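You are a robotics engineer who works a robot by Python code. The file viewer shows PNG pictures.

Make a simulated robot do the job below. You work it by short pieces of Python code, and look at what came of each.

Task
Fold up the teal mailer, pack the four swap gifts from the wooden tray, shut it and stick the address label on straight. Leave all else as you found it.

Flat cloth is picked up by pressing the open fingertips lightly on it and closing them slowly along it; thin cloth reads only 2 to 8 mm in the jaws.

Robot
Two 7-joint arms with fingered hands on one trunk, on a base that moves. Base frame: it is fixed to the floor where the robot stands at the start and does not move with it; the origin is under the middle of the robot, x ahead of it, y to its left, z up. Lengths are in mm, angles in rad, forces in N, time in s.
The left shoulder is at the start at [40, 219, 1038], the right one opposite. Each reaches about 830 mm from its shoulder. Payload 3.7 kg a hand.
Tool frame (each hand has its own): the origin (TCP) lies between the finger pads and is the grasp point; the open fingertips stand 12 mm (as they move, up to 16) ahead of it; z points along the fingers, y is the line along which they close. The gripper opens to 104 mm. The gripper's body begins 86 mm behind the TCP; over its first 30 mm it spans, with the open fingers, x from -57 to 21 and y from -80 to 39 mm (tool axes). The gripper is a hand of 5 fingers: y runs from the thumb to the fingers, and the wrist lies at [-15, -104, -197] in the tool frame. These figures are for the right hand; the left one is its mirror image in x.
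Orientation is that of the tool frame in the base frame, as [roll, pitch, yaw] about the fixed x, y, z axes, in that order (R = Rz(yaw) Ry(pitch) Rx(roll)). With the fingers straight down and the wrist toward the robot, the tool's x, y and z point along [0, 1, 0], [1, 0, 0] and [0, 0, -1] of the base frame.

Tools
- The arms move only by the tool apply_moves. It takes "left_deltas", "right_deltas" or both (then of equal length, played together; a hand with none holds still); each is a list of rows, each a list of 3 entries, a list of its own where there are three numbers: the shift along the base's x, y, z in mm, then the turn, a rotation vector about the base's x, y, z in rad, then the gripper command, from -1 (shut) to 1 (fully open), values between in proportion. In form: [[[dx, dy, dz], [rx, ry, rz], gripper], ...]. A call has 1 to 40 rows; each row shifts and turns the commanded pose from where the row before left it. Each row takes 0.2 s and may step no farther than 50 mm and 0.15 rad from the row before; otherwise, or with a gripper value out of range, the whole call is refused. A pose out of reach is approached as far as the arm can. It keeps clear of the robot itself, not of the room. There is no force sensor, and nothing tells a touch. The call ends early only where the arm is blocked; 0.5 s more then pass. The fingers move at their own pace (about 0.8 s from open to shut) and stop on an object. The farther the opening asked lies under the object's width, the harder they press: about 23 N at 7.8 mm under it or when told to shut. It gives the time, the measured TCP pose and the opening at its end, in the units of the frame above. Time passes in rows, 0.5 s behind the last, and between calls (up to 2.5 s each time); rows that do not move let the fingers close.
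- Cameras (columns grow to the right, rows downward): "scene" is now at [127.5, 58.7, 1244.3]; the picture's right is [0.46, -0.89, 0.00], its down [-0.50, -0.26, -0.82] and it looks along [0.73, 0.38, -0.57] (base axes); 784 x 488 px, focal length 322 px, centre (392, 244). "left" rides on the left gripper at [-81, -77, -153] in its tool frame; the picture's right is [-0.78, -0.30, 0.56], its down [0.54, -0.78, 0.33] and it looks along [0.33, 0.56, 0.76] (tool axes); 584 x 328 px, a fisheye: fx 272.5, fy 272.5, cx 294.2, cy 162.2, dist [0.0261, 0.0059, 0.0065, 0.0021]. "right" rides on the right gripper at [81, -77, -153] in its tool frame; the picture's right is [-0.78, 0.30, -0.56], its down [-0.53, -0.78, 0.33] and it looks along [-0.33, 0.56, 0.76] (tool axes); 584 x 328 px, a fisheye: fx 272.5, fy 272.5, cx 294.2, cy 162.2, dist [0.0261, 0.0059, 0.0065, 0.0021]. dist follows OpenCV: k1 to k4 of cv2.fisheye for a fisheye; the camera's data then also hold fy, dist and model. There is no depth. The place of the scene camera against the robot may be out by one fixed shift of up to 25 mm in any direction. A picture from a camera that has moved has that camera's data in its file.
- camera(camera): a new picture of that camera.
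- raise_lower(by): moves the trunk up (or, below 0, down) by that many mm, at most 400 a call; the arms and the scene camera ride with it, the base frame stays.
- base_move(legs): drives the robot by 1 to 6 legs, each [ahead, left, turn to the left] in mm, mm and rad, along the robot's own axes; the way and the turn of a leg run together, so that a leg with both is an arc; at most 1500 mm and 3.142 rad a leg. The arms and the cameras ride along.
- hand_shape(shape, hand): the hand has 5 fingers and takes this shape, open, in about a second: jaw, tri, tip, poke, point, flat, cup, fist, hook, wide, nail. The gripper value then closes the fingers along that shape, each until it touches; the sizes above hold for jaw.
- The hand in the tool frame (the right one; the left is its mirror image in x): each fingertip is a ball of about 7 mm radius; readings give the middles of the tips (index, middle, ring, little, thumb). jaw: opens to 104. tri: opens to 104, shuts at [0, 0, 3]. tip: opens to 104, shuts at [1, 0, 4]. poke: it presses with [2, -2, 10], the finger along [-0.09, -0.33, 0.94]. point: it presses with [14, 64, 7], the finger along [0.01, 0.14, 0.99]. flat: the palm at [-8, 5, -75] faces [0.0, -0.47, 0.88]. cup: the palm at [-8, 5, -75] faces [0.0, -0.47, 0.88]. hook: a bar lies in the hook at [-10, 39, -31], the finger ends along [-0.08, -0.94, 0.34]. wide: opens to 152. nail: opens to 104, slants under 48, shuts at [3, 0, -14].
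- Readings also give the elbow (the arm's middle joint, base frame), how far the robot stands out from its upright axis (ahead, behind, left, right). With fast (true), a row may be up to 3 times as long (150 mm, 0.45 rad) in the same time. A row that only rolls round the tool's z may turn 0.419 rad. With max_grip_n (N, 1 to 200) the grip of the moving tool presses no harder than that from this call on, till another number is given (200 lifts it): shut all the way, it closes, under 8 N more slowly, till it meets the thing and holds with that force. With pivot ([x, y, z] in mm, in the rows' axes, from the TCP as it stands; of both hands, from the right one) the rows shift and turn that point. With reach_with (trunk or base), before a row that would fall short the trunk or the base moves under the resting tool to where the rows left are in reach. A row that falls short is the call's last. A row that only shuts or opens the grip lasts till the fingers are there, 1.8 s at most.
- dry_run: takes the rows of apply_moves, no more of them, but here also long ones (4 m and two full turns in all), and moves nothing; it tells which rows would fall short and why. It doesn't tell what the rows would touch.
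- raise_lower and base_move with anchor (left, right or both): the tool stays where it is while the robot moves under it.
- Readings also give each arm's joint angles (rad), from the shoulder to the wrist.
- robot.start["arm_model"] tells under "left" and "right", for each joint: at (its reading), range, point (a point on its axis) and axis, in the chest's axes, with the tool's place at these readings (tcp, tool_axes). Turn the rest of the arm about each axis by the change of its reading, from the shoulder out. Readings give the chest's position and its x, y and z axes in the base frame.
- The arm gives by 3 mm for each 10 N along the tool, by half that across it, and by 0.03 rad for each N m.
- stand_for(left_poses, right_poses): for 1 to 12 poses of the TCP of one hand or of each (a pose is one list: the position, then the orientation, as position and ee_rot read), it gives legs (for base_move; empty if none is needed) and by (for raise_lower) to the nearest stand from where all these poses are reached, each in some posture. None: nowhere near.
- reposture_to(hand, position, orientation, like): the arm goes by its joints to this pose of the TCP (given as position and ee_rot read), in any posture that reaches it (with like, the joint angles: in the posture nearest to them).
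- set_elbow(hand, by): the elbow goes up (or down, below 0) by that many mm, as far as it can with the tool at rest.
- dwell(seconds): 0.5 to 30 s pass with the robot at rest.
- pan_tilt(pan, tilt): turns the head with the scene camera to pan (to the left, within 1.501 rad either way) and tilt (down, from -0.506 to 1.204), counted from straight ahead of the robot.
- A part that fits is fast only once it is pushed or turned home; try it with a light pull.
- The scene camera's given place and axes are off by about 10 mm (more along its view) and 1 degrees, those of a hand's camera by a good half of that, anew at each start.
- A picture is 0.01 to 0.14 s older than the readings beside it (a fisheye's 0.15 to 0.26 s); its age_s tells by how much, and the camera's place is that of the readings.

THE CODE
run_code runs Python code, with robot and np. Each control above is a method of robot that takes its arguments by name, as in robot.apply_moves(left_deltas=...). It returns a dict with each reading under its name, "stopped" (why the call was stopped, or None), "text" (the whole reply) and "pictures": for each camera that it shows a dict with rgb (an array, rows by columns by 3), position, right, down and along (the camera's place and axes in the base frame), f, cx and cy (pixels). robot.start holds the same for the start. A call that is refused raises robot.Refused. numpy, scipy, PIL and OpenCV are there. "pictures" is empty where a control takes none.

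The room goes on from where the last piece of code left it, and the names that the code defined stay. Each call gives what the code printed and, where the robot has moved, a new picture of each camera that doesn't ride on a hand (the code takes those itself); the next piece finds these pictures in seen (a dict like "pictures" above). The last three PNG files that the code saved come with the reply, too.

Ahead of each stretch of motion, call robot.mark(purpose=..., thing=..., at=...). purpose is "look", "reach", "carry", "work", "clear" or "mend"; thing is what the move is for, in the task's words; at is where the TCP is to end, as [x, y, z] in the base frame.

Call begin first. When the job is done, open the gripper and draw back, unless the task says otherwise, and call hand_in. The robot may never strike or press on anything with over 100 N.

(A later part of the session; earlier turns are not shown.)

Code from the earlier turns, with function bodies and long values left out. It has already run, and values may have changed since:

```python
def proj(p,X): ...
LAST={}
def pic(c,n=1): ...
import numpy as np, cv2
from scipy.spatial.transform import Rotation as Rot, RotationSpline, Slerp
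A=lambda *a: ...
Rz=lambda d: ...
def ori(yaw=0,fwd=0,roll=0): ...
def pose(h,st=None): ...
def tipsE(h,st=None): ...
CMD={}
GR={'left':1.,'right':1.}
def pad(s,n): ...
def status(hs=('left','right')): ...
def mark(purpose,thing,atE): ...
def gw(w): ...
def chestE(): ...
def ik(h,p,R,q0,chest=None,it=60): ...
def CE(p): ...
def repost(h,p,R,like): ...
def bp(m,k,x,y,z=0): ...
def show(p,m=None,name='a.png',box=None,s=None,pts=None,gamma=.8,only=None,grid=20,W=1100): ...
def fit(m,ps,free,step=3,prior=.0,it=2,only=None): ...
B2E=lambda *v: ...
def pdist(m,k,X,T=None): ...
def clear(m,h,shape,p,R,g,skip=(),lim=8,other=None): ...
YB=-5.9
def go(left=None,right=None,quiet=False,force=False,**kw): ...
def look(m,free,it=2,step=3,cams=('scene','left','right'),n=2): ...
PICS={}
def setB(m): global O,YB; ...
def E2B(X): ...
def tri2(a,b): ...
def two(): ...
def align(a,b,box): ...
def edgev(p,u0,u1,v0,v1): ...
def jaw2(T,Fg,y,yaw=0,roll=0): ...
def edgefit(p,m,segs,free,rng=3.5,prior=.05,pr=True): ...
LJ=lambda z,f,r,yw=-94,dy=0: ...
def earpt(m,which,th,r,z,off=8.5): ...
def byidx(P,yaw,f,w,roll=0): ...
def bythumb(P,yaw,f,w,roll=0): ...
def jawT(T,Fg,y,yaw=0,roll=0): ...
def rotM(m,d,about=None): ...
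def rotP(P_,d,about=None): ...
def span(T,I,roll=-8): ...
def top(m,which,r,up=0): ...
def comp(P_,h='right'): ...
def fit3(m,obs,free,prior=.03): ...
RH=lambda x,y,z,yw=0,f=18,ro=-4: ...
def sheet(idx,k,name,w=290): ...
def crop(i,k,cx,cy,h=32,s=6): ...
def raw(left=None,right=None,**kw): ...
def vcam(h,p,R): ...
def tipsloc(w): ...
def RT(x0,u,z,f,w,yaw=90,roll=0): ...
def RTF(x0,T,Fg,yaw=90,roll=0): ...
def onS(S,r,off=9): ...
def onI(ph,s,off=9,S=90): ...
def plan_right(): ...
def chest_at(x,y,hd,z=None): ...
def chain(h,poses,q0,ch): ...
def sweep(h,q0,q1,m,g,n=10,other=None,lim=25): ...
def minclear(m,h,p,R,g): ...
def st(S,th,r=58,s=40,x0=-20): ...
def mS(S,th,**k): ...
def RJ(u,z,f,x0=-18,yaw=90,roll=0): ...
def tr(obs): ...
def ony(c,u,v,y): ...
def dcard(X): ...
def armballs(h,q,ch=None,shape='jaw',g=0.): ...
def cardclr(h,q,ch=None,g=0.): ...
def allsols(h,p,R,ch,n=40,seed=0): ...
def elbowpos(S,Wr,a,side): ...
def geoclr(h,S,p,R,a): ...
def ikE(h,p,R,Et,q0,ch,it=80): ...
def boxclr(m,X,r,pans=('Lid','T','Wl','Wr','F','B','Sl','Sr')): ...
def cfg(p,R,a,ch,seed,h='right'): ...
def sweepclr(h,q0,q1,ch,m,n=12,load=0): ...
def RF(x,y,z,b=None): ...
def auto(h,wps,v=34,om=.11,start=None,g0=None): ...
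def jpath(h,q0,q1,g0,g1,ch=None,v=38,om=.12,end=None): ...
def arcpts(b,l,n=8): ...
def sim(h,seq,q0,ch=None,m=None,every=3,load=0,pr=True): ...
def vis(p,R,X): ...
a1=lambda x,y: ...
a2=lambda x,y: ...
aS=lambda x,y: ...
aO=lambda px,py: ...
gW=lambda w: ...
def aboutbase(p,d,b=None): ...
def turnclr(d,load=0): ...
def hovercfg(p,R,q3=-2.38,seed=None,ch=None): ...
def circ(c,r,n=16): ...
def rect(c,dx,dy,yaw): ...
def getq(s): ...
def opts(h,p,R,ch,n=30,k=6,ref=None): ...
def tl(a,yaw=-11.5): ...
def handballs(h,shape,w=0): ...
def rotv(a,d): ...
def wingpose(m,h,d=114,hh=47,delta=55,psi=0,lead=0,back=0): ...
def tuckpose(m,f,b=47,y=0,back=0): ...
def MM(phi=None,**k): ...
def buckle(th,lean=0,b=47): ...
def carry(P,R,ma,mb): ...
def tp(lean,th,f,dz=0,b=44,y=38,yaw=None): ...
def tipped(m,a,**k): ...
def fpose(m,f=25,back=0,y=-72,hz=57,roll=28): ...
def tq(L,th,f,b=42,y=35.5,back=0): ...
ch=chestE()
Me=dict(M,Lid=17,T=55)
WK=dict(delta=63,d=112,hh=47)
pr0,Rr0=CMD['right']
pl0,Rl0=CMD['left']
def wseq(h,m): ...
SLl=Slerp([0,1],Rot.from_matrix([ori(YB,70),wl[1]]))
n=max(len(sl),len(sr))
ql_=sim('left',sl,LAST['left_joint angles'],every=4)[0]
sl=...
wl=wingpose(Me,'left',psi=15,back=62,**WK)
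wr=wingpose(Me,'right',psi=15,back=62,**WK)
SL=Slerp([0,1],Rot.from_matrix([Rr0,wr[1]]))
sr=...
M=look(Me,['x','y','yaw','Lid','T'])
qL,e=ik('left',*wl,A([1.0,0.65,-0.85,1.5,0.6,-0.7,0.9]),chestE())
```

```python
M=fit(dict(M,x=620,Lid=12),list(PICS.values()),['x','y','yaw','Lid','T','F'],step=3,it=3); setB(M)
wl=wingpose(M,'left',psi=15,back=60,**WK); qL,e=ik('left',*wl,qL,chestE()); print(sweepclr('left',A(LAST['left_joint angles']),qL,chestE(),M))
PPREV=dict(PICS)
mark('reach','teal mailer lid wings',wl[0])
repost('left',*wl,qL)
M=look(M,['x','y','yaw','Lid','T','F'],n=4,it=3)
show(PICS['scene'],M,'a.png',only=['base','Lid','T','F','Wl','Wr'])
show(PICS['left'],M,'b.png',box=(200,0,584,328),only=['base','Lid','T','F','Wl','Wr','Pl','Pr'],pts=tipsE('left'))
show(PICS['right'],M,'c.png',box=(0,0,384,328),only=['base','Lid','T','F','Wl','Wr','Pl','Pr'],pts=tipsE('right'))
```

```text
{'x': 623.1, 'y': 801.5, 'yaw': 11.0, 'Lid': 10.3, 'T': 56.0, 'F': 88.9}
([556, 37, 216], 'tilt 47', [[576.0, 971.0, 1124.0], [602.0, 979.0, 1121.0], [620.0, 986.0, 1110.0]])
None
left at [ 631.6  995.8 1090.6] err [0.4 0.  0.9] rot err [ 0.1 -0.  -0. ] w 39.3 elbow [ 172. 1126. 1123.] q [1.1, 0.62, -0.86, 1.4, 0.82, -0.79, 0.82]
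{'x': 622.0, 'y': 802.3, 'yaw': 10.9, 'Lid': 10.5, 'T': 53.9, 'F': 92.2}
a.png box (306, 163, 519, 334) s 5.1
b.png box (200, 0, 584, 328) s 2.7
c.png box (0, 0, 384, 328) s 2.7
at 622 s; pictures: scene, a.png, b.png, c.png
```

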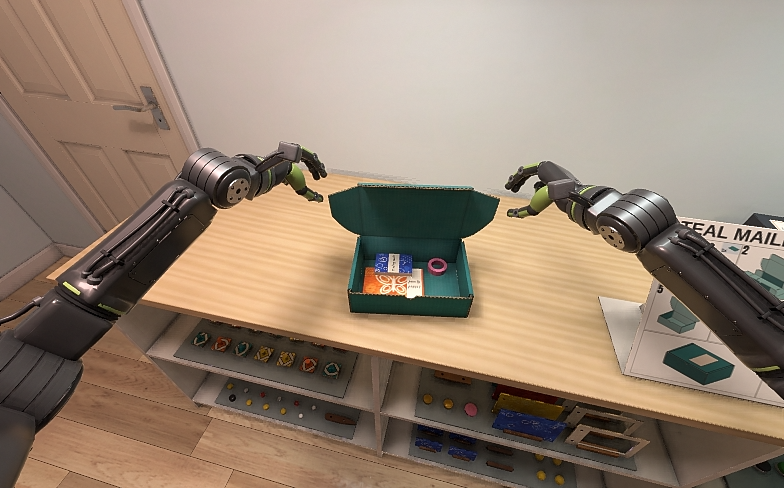

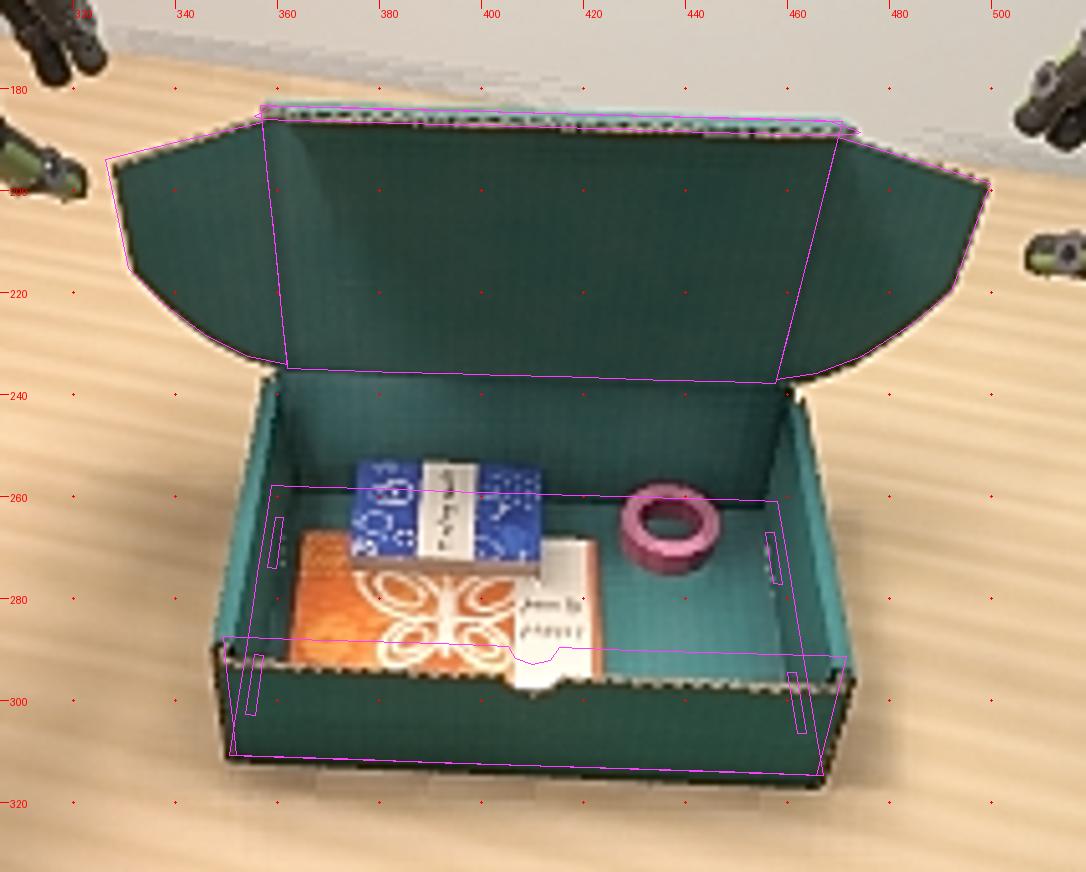

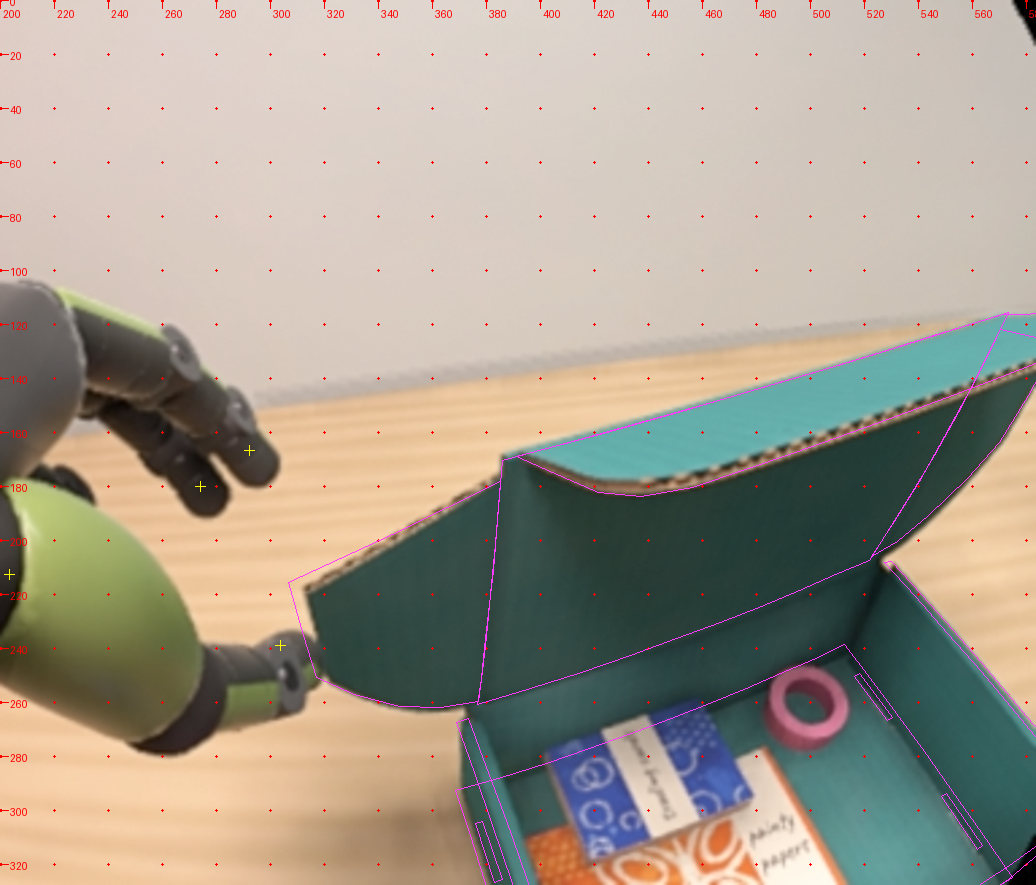

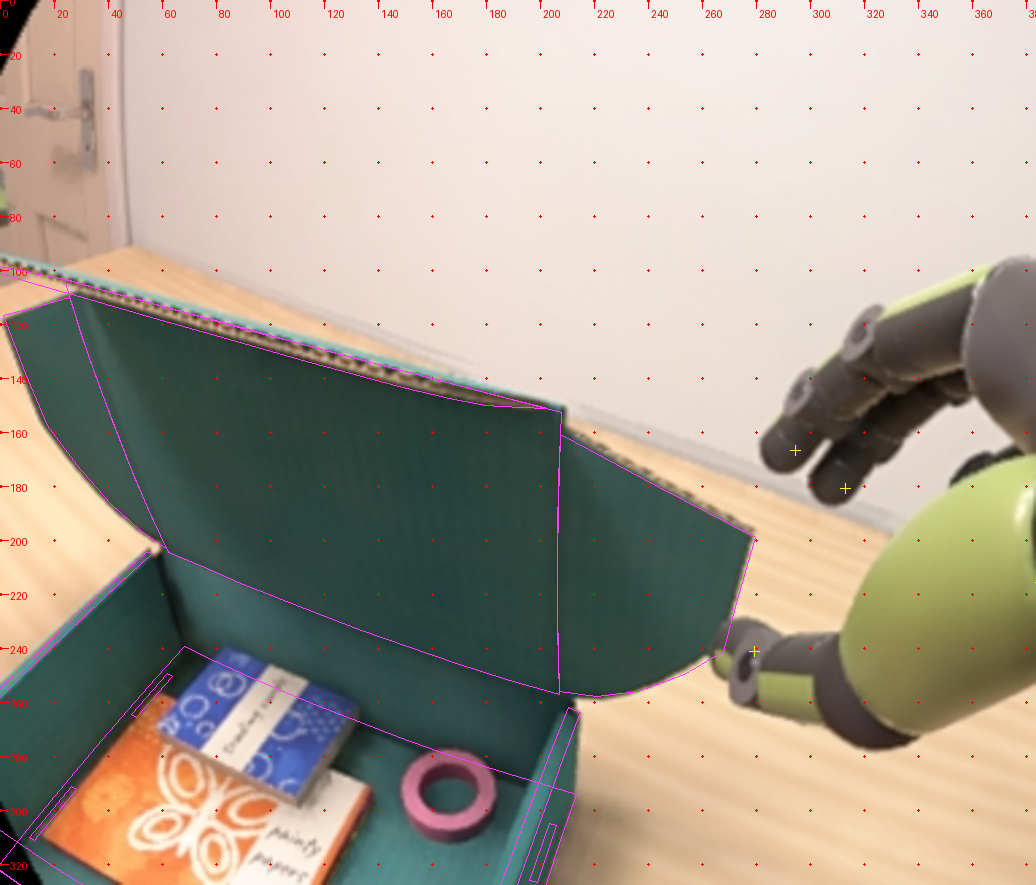

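```python
M['F']=85.5; setB(M)
pl=pic('left',8); pr_=pic('right',8)
show(pl,None,'a.png',box=(385,245,505,328),gamma=.55,grid=10); show(pr_,None,'b.png',box=(40,228,160,311),gamma=.55,grid=10)
cl,cr=CE(pl),CE(pr_)
for n,a,b in [('BL',(402,276),(84,240)),('BR',(459,258),(133,262)),('FR',(477,293),(110,293.5)),('FL',(416,313.5),(59,264.5)),('papBR',(484,277),(138,295))]:
    X,res=tr([(cl,*a),(cr,*b)]); print(n,E2B(X).round(1),res)
```

```text
a.png box (385, 245, 505, 328) s 9.2
b.png box (40, 228, 160, 311) s 9.2
BL [77.4 79.7 26.1] [[0.1, 0.6], [0.3, -0.5]]
BR [75.2 -8.7 24.4] [[0.0, 0.2], [0.1, -0.2]]
FR [16.6 -5.2 25. ] [[0.0, 0.1], [0.0, -0.1]]
FL [20.3 82.5 29.6] [[-0.0, -0.3], [-0.1, 0.2]]
papBR [ 37.3 -34.1  11.8] [[0.2, 0.7], [0.3, -0.7]]
at 622 s; pictures: a.png, b.png
```

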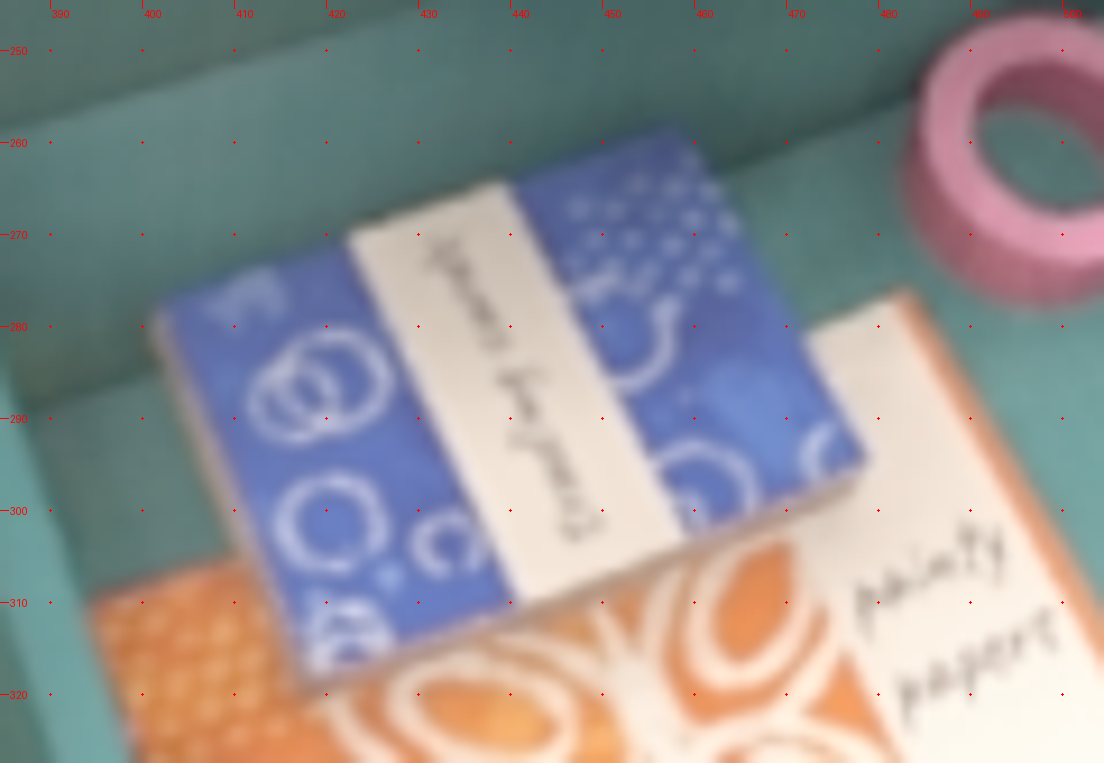

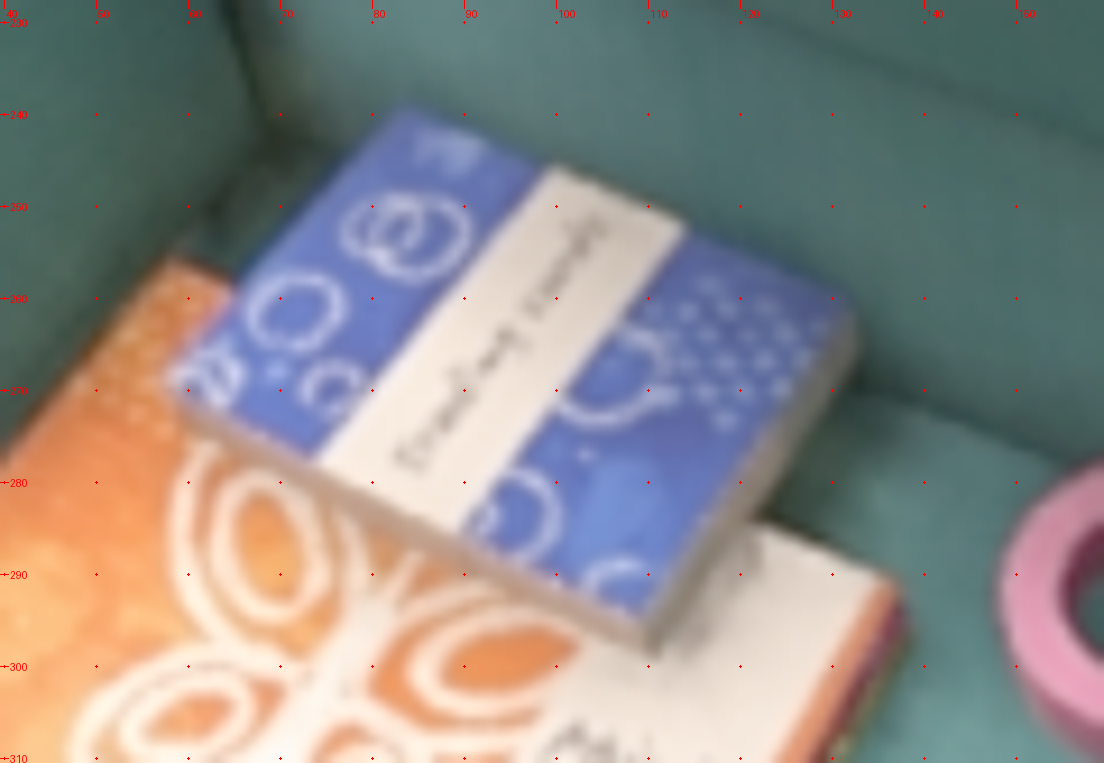

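```python
gl=wingpose(M,'left',psi=12,**dict(WK,d=110,hh=46)); gr=wingpose(M,'right',psi=12,**dict(WK,d=110,hh=46))
def appr(h,g):
    s=auto(h,[(g[0]-g[1][:,2]*32+g[1][:,1]*3,g[1],gw(36),2),(g[0],g[1],gw(26),3)]); return s
sl=appr('left',gl); sr=appr('right',gr); n=max(len(sl),len(sr)); sl=pad(sl,n); sr=pad(sr,n)
for a_,b_ in zip(sl,sr): print(E2B(a_[0]).round(0),clear(M,'left','tri',*a_,lim=8),clear(M,'right','tri',*b_,lim=8))
mark('reach','teal mailer lid wings',gl[0])
go(left=sl+[(*gl,gw(12)),(*gl,-1.)],right=sr+[(*gr,gw(12)),(*gr,-1.)],max_grip_n=200)
M1=look(M,['x','y','yaw','Lid','T'])
ON=['base','Lid','T','F','Wl','Wr','Pl','Pr']
def rep(m):
    for h,k,s in(('left','Wl',1),('right','Wr',-1)):
        q=pdist(m,k,tipsE(h)[[0,1,4]])[1]; print(h,'d,h,n',np.round(np.c_[q[:,0]-157,q[:,1]*s-114.5,q[:,2]],1).tolist())
rep(M1)
show(PICS['left'],M1,'b.png',box=(200,0,584,328),only=ON,pts=tipsE('left'))
show(PICS['right'],M1,'c.png',box=(0,0,384,328),only=ON,pts=tipsE('right'))
```

```text
[ 54. 182. 226.] [] []
[ 60. 176. 214.] [] []
[ 64. 171. 204.] [] []
[ 67. 166. 195.] [] []
[ 68. 162. 187.] [] []
left at [ 657.4  974.6 1037.6] err [-0.6  0.6 -1.3] rot err [-0.2 -0.1  0.1] w 5.7 elbow [ 195. 1097. 1110.] q [1.09, 0.51, -0.89, 1.22, 0.84, -0.71, 0.74]
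right at [ 718.7  656.9 1038.7] err [-0.5  0.6 -0.2] rot err [ 0.1  0.1 -0.2] w 6.3 elbow [ 337.  364. 1114.] q [1.08, 0.61, -0.91, 1.27, 0.85, -0.7, 0.78]
{'x': 622.3, 'y': 801.2, 'yaw': 10.9, 'Lid': 8.6, 'T': 57.5}
left d,h,n [[114.5, 42.5, -5.0], [107.0, 56.0, -2.5], [110.3, 47.8, 8.9]]
right d,h,n [[115.6, 36.5, -3.5], [109.2, 52.5, -3.8], [111.5, 44.2, 8.9]]
b.png box (200, 0, 584, 328) s 2.7
c.png box (0, 0, 384, 328) s 2.7
at 625 s; pictures: scene, b.png, c.png
```

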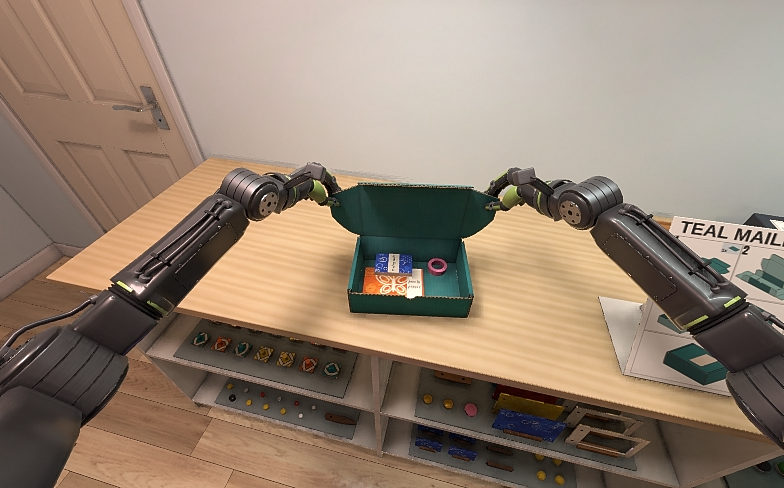

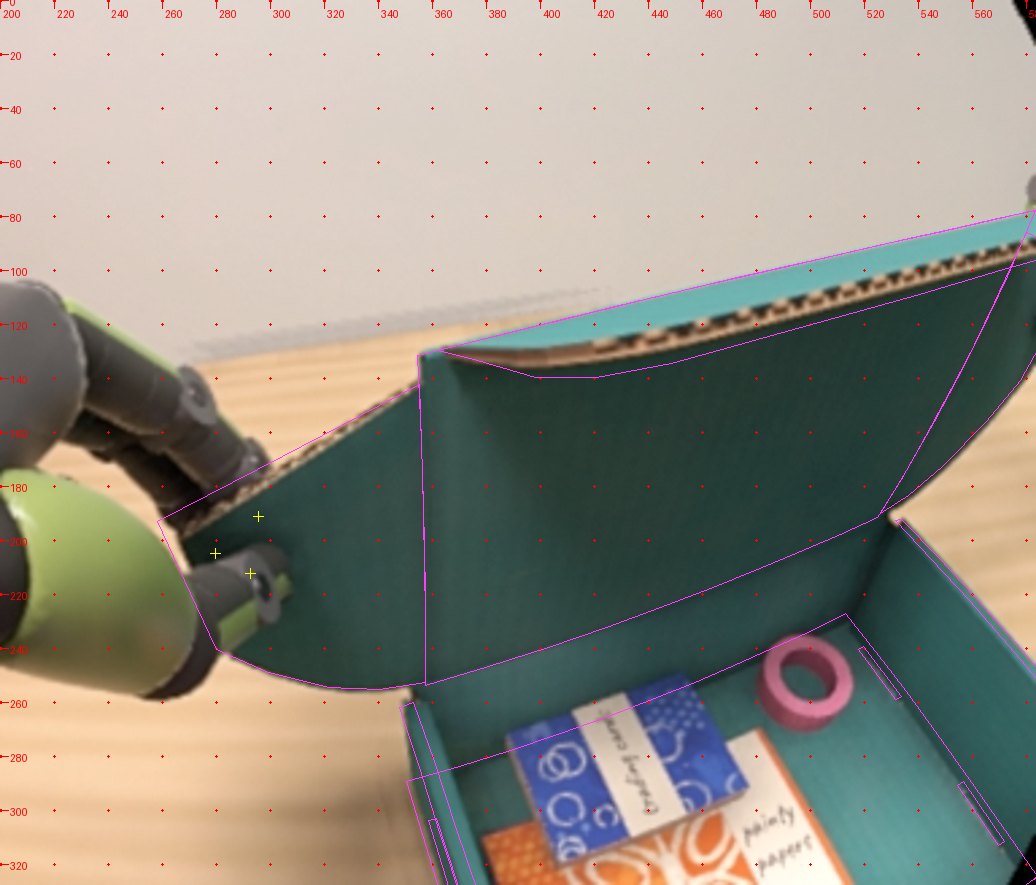

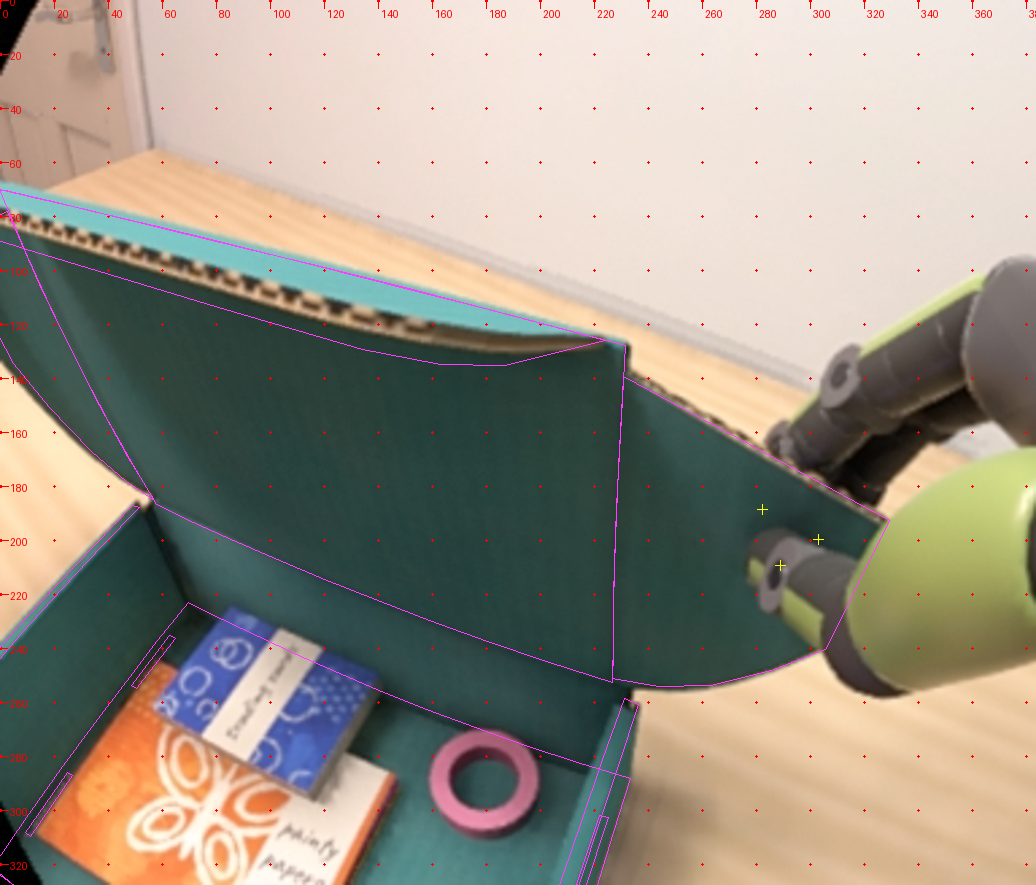

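```python
Mw=dict(M,x=622.1,y=801.8,T=53); setB(Mw)
WP={'left':dict(delta=63,d=110,hh=46.7),'right':dict(delta=63,d=111,hh=45.5)}
def wp(h,phi,th,psi,lead=0,sq=0,m=None,g=-1,dz=0,**k):
    m=m or Mw; s=1 if h=='left' else -1
    P,R=wingpose(dict(m,Lid=180-m['B']-phi,Wl=th,Wr=th),h,psi=psi,lead=lead,**dict(WP[h],**k))
    return (P+Rz(m['yaw'])@A(0,-s*sq,dz),R,g)
def wmove(st,**kw):
    S={h:auto(h,[wp(h,*s[:5])+(s[5],) for s in st]) for h in('left','right')}
    assert len(S['left'])==len(S['right']),[len(v) for v in S.values()]
    return S
print(E2B(wp('left',81.5,0,12)[0]),E2B(CMD['left'][0]),E2B(wp('right',81.5,0,12)[0]),E2B(CMD['right'][0]))
st=[(82,5,18,8,1,3),(82,16,18,10,3,2),(81,28,14,10,3.5,2),(81,40,8,8,3,2)]
S=wmove(st)
for a_,b_ in zip(S['left'],S['right']): print(E2B(a_[0]).round(1),E2B(a_[0]+a_[1]@A(15,-104,-197)).round(0))
sim('left',S['left'],LAST['left_joint angles'],every=9); sim('right',S['right'],LAST['right_joint angles'],every=9)
mark('work','teal mailer lid wings',S['left'][-1][0])
go(**S)
M1=look(dict(Mw,Wl=38,Wr=38,Lid=11),['x','y','yaw','Lid','Wl','Wr'],step=4,it=3); rep(M1)
show(PICS['left'],M1,'b.png',box=(200,0,584,328),only=ON,pts=tipsE('left'))
show(PICS['right'],M1,'c.png',box=(0,0,384,328),only=ON,pts=tipsE('right'))
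```

```text
[ 67.9 162.5 186.9] [ 67.9 162.3 186.9] [  67.7 -161.3  187.9] [  67.9 -161.3  186.9]
[ 67.2 162.2 186.8] [-107.  239.  304.]
[ 65.9 161.7 186.6] [-117.  223.  298.]
[ 64.2 161.2 186.3] [-127.  207.  292.]
[ 62.  160.3 186. ] [-132.  193.  292.]
[ 59.  159.  185.6] [-137.  178.  291.]
[ 55.3 157.4 185. ] [-142.  163.  290.]
[ 50.  155.5 184.1] [-145.  147.  293.]
[ 44.4 153.3 183.2] [-147.  132.  296.]
[ 40.  151.  182.5] [-146.  123.  302.]
[ 36.4 148.5 181.9] [-144.  115.  309.]
8 [ 633.  958. 1034.] elb [ 211. 1021. 1052.] q [0.91, 0.25, -0.74, 1.44, -0.12, -1.35, 1.62] m 0.65 j2 card 482@98 box 999 
9 [ 630.  955. 1034.] elb [ 216. 1012. 1054.] q [0.92, 0.21, -0.73, 1.43, -0.12, -1.42, 1.65] m 0.59 j6 card 481@98 box 999 
worst card 481 box 999
8 [ 690.  662. 1036.] elb [ 331.  438. 1055.] q [0.91, 0.34, -0.76, 1.5, -0.08, -1.38, 1.65] m 0.63 j6 card 196@8 box 999 
9 [ 686.  664. 1035.] elb [ 333.  449. 1055.] q [0.92, 0.31, -0.74, 1.49, -0.08, -1.45, 1.68] m 0.56 j6 card 198@8 box 999 
worst card 146 box 999
left at [ 629.   954.5 1034.7] err [-0.7 -0.   0.8] rot err [0.1 0.  0. ] w 6.8 elbow [ 213. 1012. 1055.] q [0.92, 0.21, -0.72, 1.42, -0.13, -1.42, 1.64]
right at [ 686.4  662.7 1035.8] err [ 0.1 -1.2  0.8] rot err [-0.  -0.2  0. ] w 6.6 elbow [ 328.  449. 1052.] q [0.92, 0.3, -0.73, 1.49, -0.08, -1.44, 1.67]
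{'x': 621.7, 'y': 803.0, 'yaw': 11.5, 'Lid': 12.0, 'Wl': 38.6, 'Wr': 39.1}
left d,h,n [[116.0, 37.4, -5.6], [106.4, 55.1, -4.9], [111.9, 42.9, 5.9]]
right d,h,n [[116.9, 40.4, -5.3], [107.8, 59.3, -6.1], [113.0, 48.1, 5.8]]
b.png box (200, 0, 584, 328) s 2.7
c.png box (0, 0, 384, 328) s 2.7
at 627 s; pictures: scene, b.png, c.png
```

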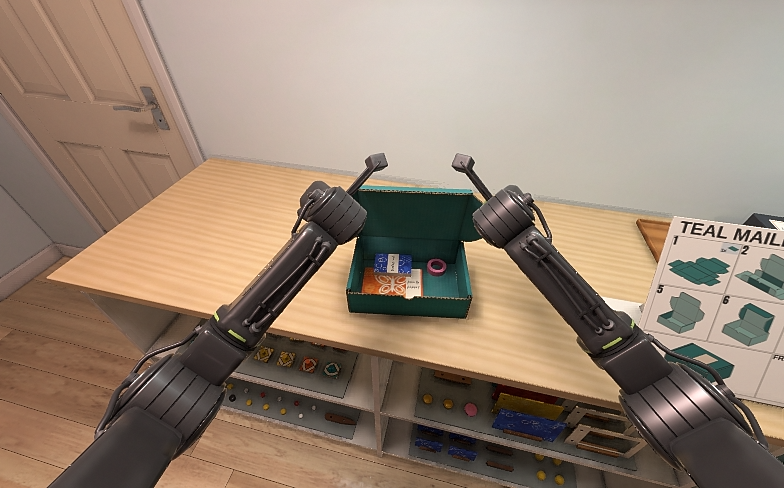

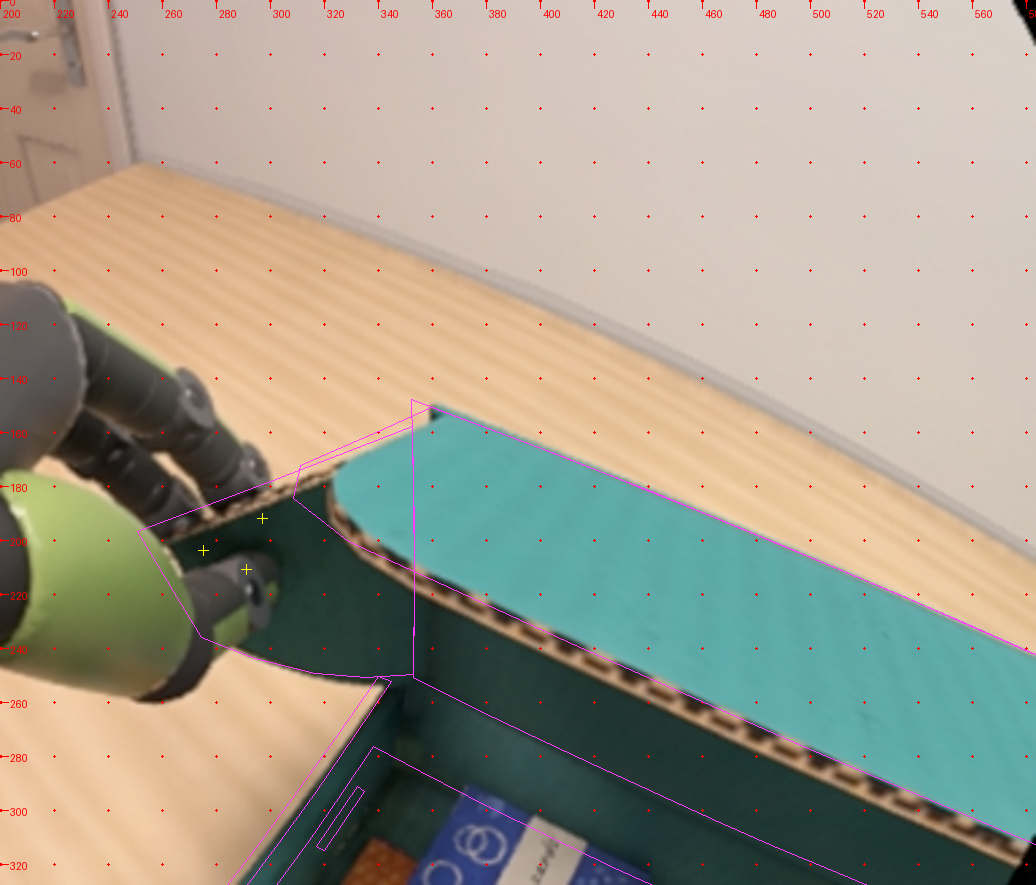

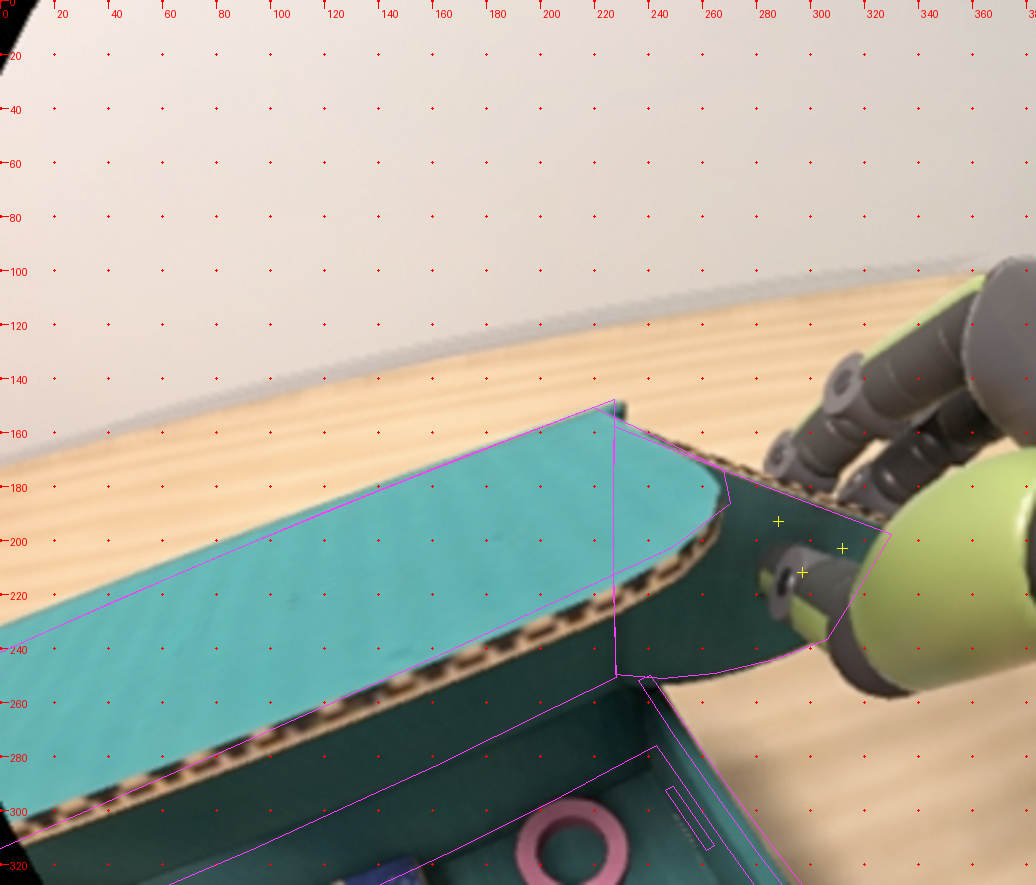

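```python
st=[(80,54,-3,5,2.5,2),(79,68,-14,3,2,2),(78,82,-24,1,2,2),(77,95,-33,0,1.5,3)]
S=wmove(st)
for a_,b_ in list(zip(S['left'],S['right']))[1::2]: print(E2B(a_[0]).round(1),E2B(a_[0]+a_[1]@A(15,-104,-197)).round(0),clear(dict(Mw,Lid=14,Wl=90,Wr=90),'left','tri',*a_,skip=['Wl'],lim=14,other=('right','tri',*b_)))
sim('left',S['left'],LAST['left_joint angles'],every=9); sim('right',S['right'],LAST['right_joint angles'],every=9)
mark('work','teal mailer lid wings',S['left'][-1][0])
go(**S)
M1=look(dict(Mw,Wl=92,Wr=92,Lid=15),['x','y','yaw','Lid','Wl','Wr'],step=3,it=3); rep(M1)
show(PICS['scene'],M1,'a.png',only=ON)
show(PICS['left'],M1,'b.png',box=(200,0,584,328),only=ON,pts=tipsE('left'))
show(PICS['right'],M1,'c.png',box=(0,0,384,328),only=ON,pts=tipsE('right'))
```

```text
[ 26.9 141.1 179.8] [-139.  115.  326.] []
[ 19.5 132.  177.6] [-137.  118.  337.] []
[ 14.6 121.4 175.6] [-138.  121.  339.] []
[ 12.8 114.  174.4] [-142.  120.  336.] []
8 [ 613.  914. 1026.] elb [ 217.  959. 1033.] q [0.84, 0.03, -0.42, 1.44, 0.0, -1.59, 2.04] m 0.41 j6 card 513@97 box 999 
worst card 488 box 999
8 [ 656.  695. 1027.] elb [ 314.  497. 1031.] q [0.83, 0.13, -0.43, 1.5, 0.06, -1.62, 2.08] m 0.38 j6 card 219@8 box 999 
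worst card 200 box 999
left at [ 611.1  920.5 1024.9] err [-1.9  7.  -1.1] rot err [1.  0.3 1. ] w 7.5 elbow [ 217.  996. 1049.] q [0.91, 0.15, -0.59, 1.44, 0.14, -1.61, 2.19]
right at [ 657.   689.3 1026.9] err [ 0.9 -5.5 -0.4] rot err [-1.3  0.2 -1.1] w 7.8 elbow [ 323.  474. 1045.] q [0.88, 0.21, -0.55, 1.5, 0.14, -1.64, 2.18]
{'x': 621.9, 'y': 802.0, 'yaw': 10.8, 'Lid': 15.2, 'Wl': 93.3, 'Wr': 92.9}
left d,h,n [[110.9, 38.8, -9.9], [103.8, 49.9, -13.7], [113.4, 49.1, 2.0]]
right d,h,n [[110.4, 36.7, -9.3], [104.5, 47.5, -11.9], [115.1, 46.1, 3.0]]
a.png box (328, 167, 495, 334) s 5.3
b.png box (200, 0, 584, 328) s 2.7
c.png box (0, 0, 384, 328) s 2.7
at 629 s; pictures: scene, a.png, b.png, c.png
```

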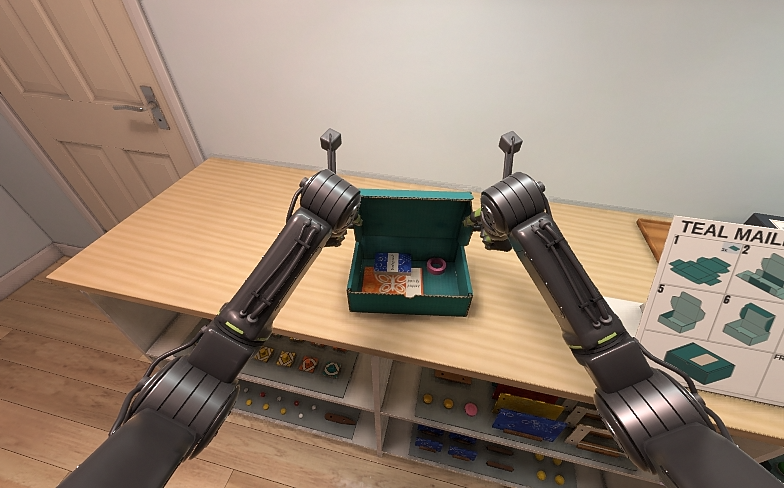

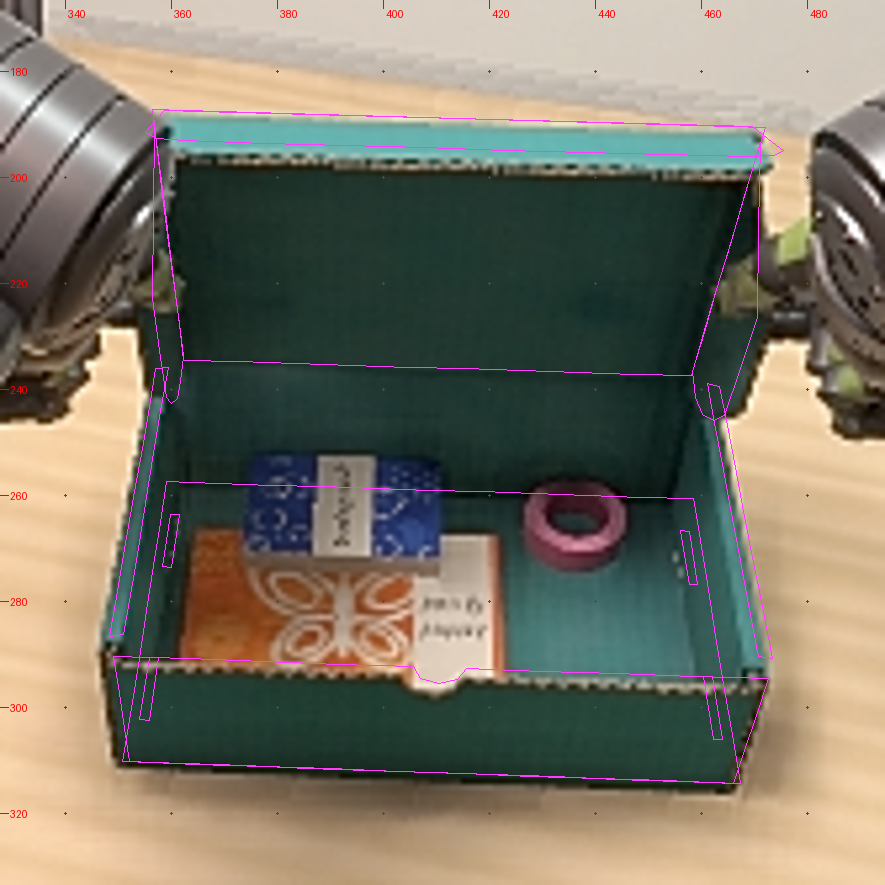

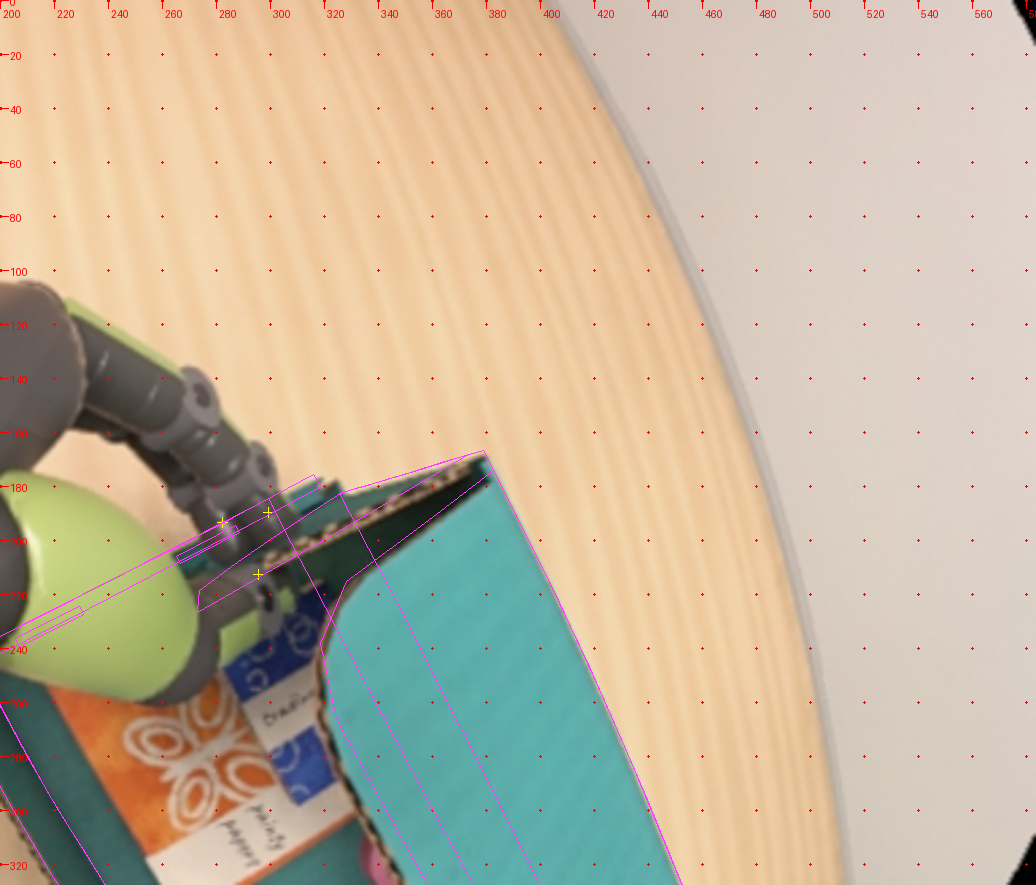

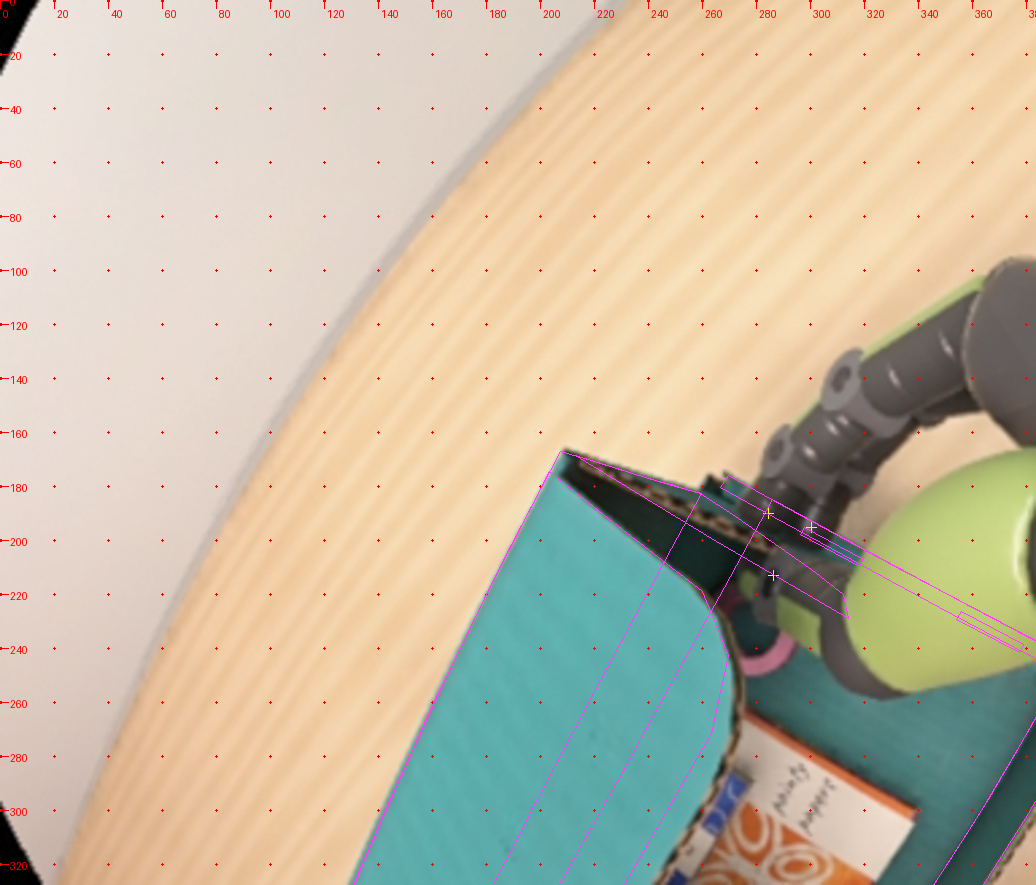

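```python
def wang(m,cam,k,uv,p=None):
    s=1 if k=='Wl' else -1; c=CE(p or PICS[cam]); best=[]
    for th in np.arange(70,115,.5):
        mm=dict(m,**{k:th}); L=proj(c,np.array([bp(mm,k,308-22*t,s*(114.5+66*t),-1) for t in np.linspace(0,1,40)]))
        best.append((np.linalg.norm(L-A(uv),axis=1).min(),th))
    return min(best)
print(wang(M1,'left','Wl',(300,207)),wang(M1,'right','Wr',(284,203)))
for h in('left','right'): print(h,E2B(tipsE(h)[[0,1,4]]).round(1).tolist(),E2B(pose(h)[0]).round(1),E2B(CMD[h][0]).round(1))
```

```text
(np.float64(0.5322409174436314), np.float64(92.0)) (np.float64(1.149037199741782), np.float64(88.5))
left [[20.6, 123.4, 174.4], [11.2, 126.5, 164.9], [10.6, 110.9, 174.7]] [ 11.7 118.7 172.9] [ 12.2 111.5 174. ]
right [[22.4, -122.7, 174.4], [13.0, -124.8, 166.2], [12.7, -109.9, 177.1]] [  13.  -117.1  174.9] [  13.2 -111.6  175.3]
at 629 s; pictures: none, as the robot has not moved
```

```python
st=[(75,95,-33,0,7,2),(67,95,-33,0,7.5,2),(59,95,-33,0,7.5,3)]
S=wmove(st)
sim('left',S['left'],LAST['left_joint angles'],every=9); sim('right',S['right'],LAST['right_joint angles'],every=9)
mark('work','teal mailer lid',S['left'][-1][0])
go(**S)
M1=look(dict(Mw,Wl=93,Wr=93,Lid=33),['x','y','yaw','Lid'],step=3,it=2); rep(M1)
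for h in('left','right'): print(h,E2B(tipsE(h)[[0,1,4]]).round(1).tolist())
show(PICS['scene'],None,'a.png',box=(330,185,495,325))
show(PICS['left'],M1,'b.png',box=(200,100,500,328),only=ON,pts=tipsE('left'))
show(PICS['right'],M1,'c.png',box=(84,100,384,328),only=ON,pts=tipsE('right'))
```

```text
6 [588. 903. 999.] elb [ 156. 1008.  990.] q [0.64, 0.24, -0.67, 1.69, -0.12, -1.31, 2.38] m 0.62 j7 card 500@97 box 999 
worst card 500 box 999
6 [ 628.  695. 1000.] elb [269. 438. 986.] q [0.61, 0.29, -0.62, 1.74, -0.11, -1.33, 2.37] m 0.63 j7 card 212@8 box 999 
worst card 206 box 999
left at [585.7 909.1 999.5] err [-2.   6.6  0.5] rot err [0.9 0.2 1.7] w 7.6 elbow [ 154. 1013.  994.] q [0.66, 0.25, -0.7, 1.68, -0.13, -1.34, 2.41]
right at [ 628.7  689.4 1002. ] err [ 0.6 -6.1  1.5] rot err [-1.2 -0.2 -1.6] w 7.7 elbow [269. 435. 990.] q [0.62, 0.3, -0.63, 1.74, -0.13, -1.35, 2.38]
{'x': 622.9, 'y': 802.9, 'yaw': 11.3, 'Lid': 33.2}
left d,h,n [[110.3, 37.6, -4.2], [102.3, 52.6, -5.9], [115.0, 47.8, 8.8]]
right d,h,n [[113.5, 36.4, -5.4], [105.8, 51.6, -8.1], [119.2, 47.2, 7.1]]
left [[-5.2, 118.6, 150.2], [-13.9, 119.5, 135.6], [-15.7, 105.0, 149.3]]
right [[-4.2, -118.1, 153.5], [-13.3, -120.0, 139.0], [-15.9, -105.1, 153.2]]
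a.png box (330, 185, 495, 325) s 6.3
b.png box (200, 100, 500, 328) s 3.7
c.png box (84, 100, 384, 328) s 3.7
at 631 s; pictures: scene, a.png, b.png, c.png
```

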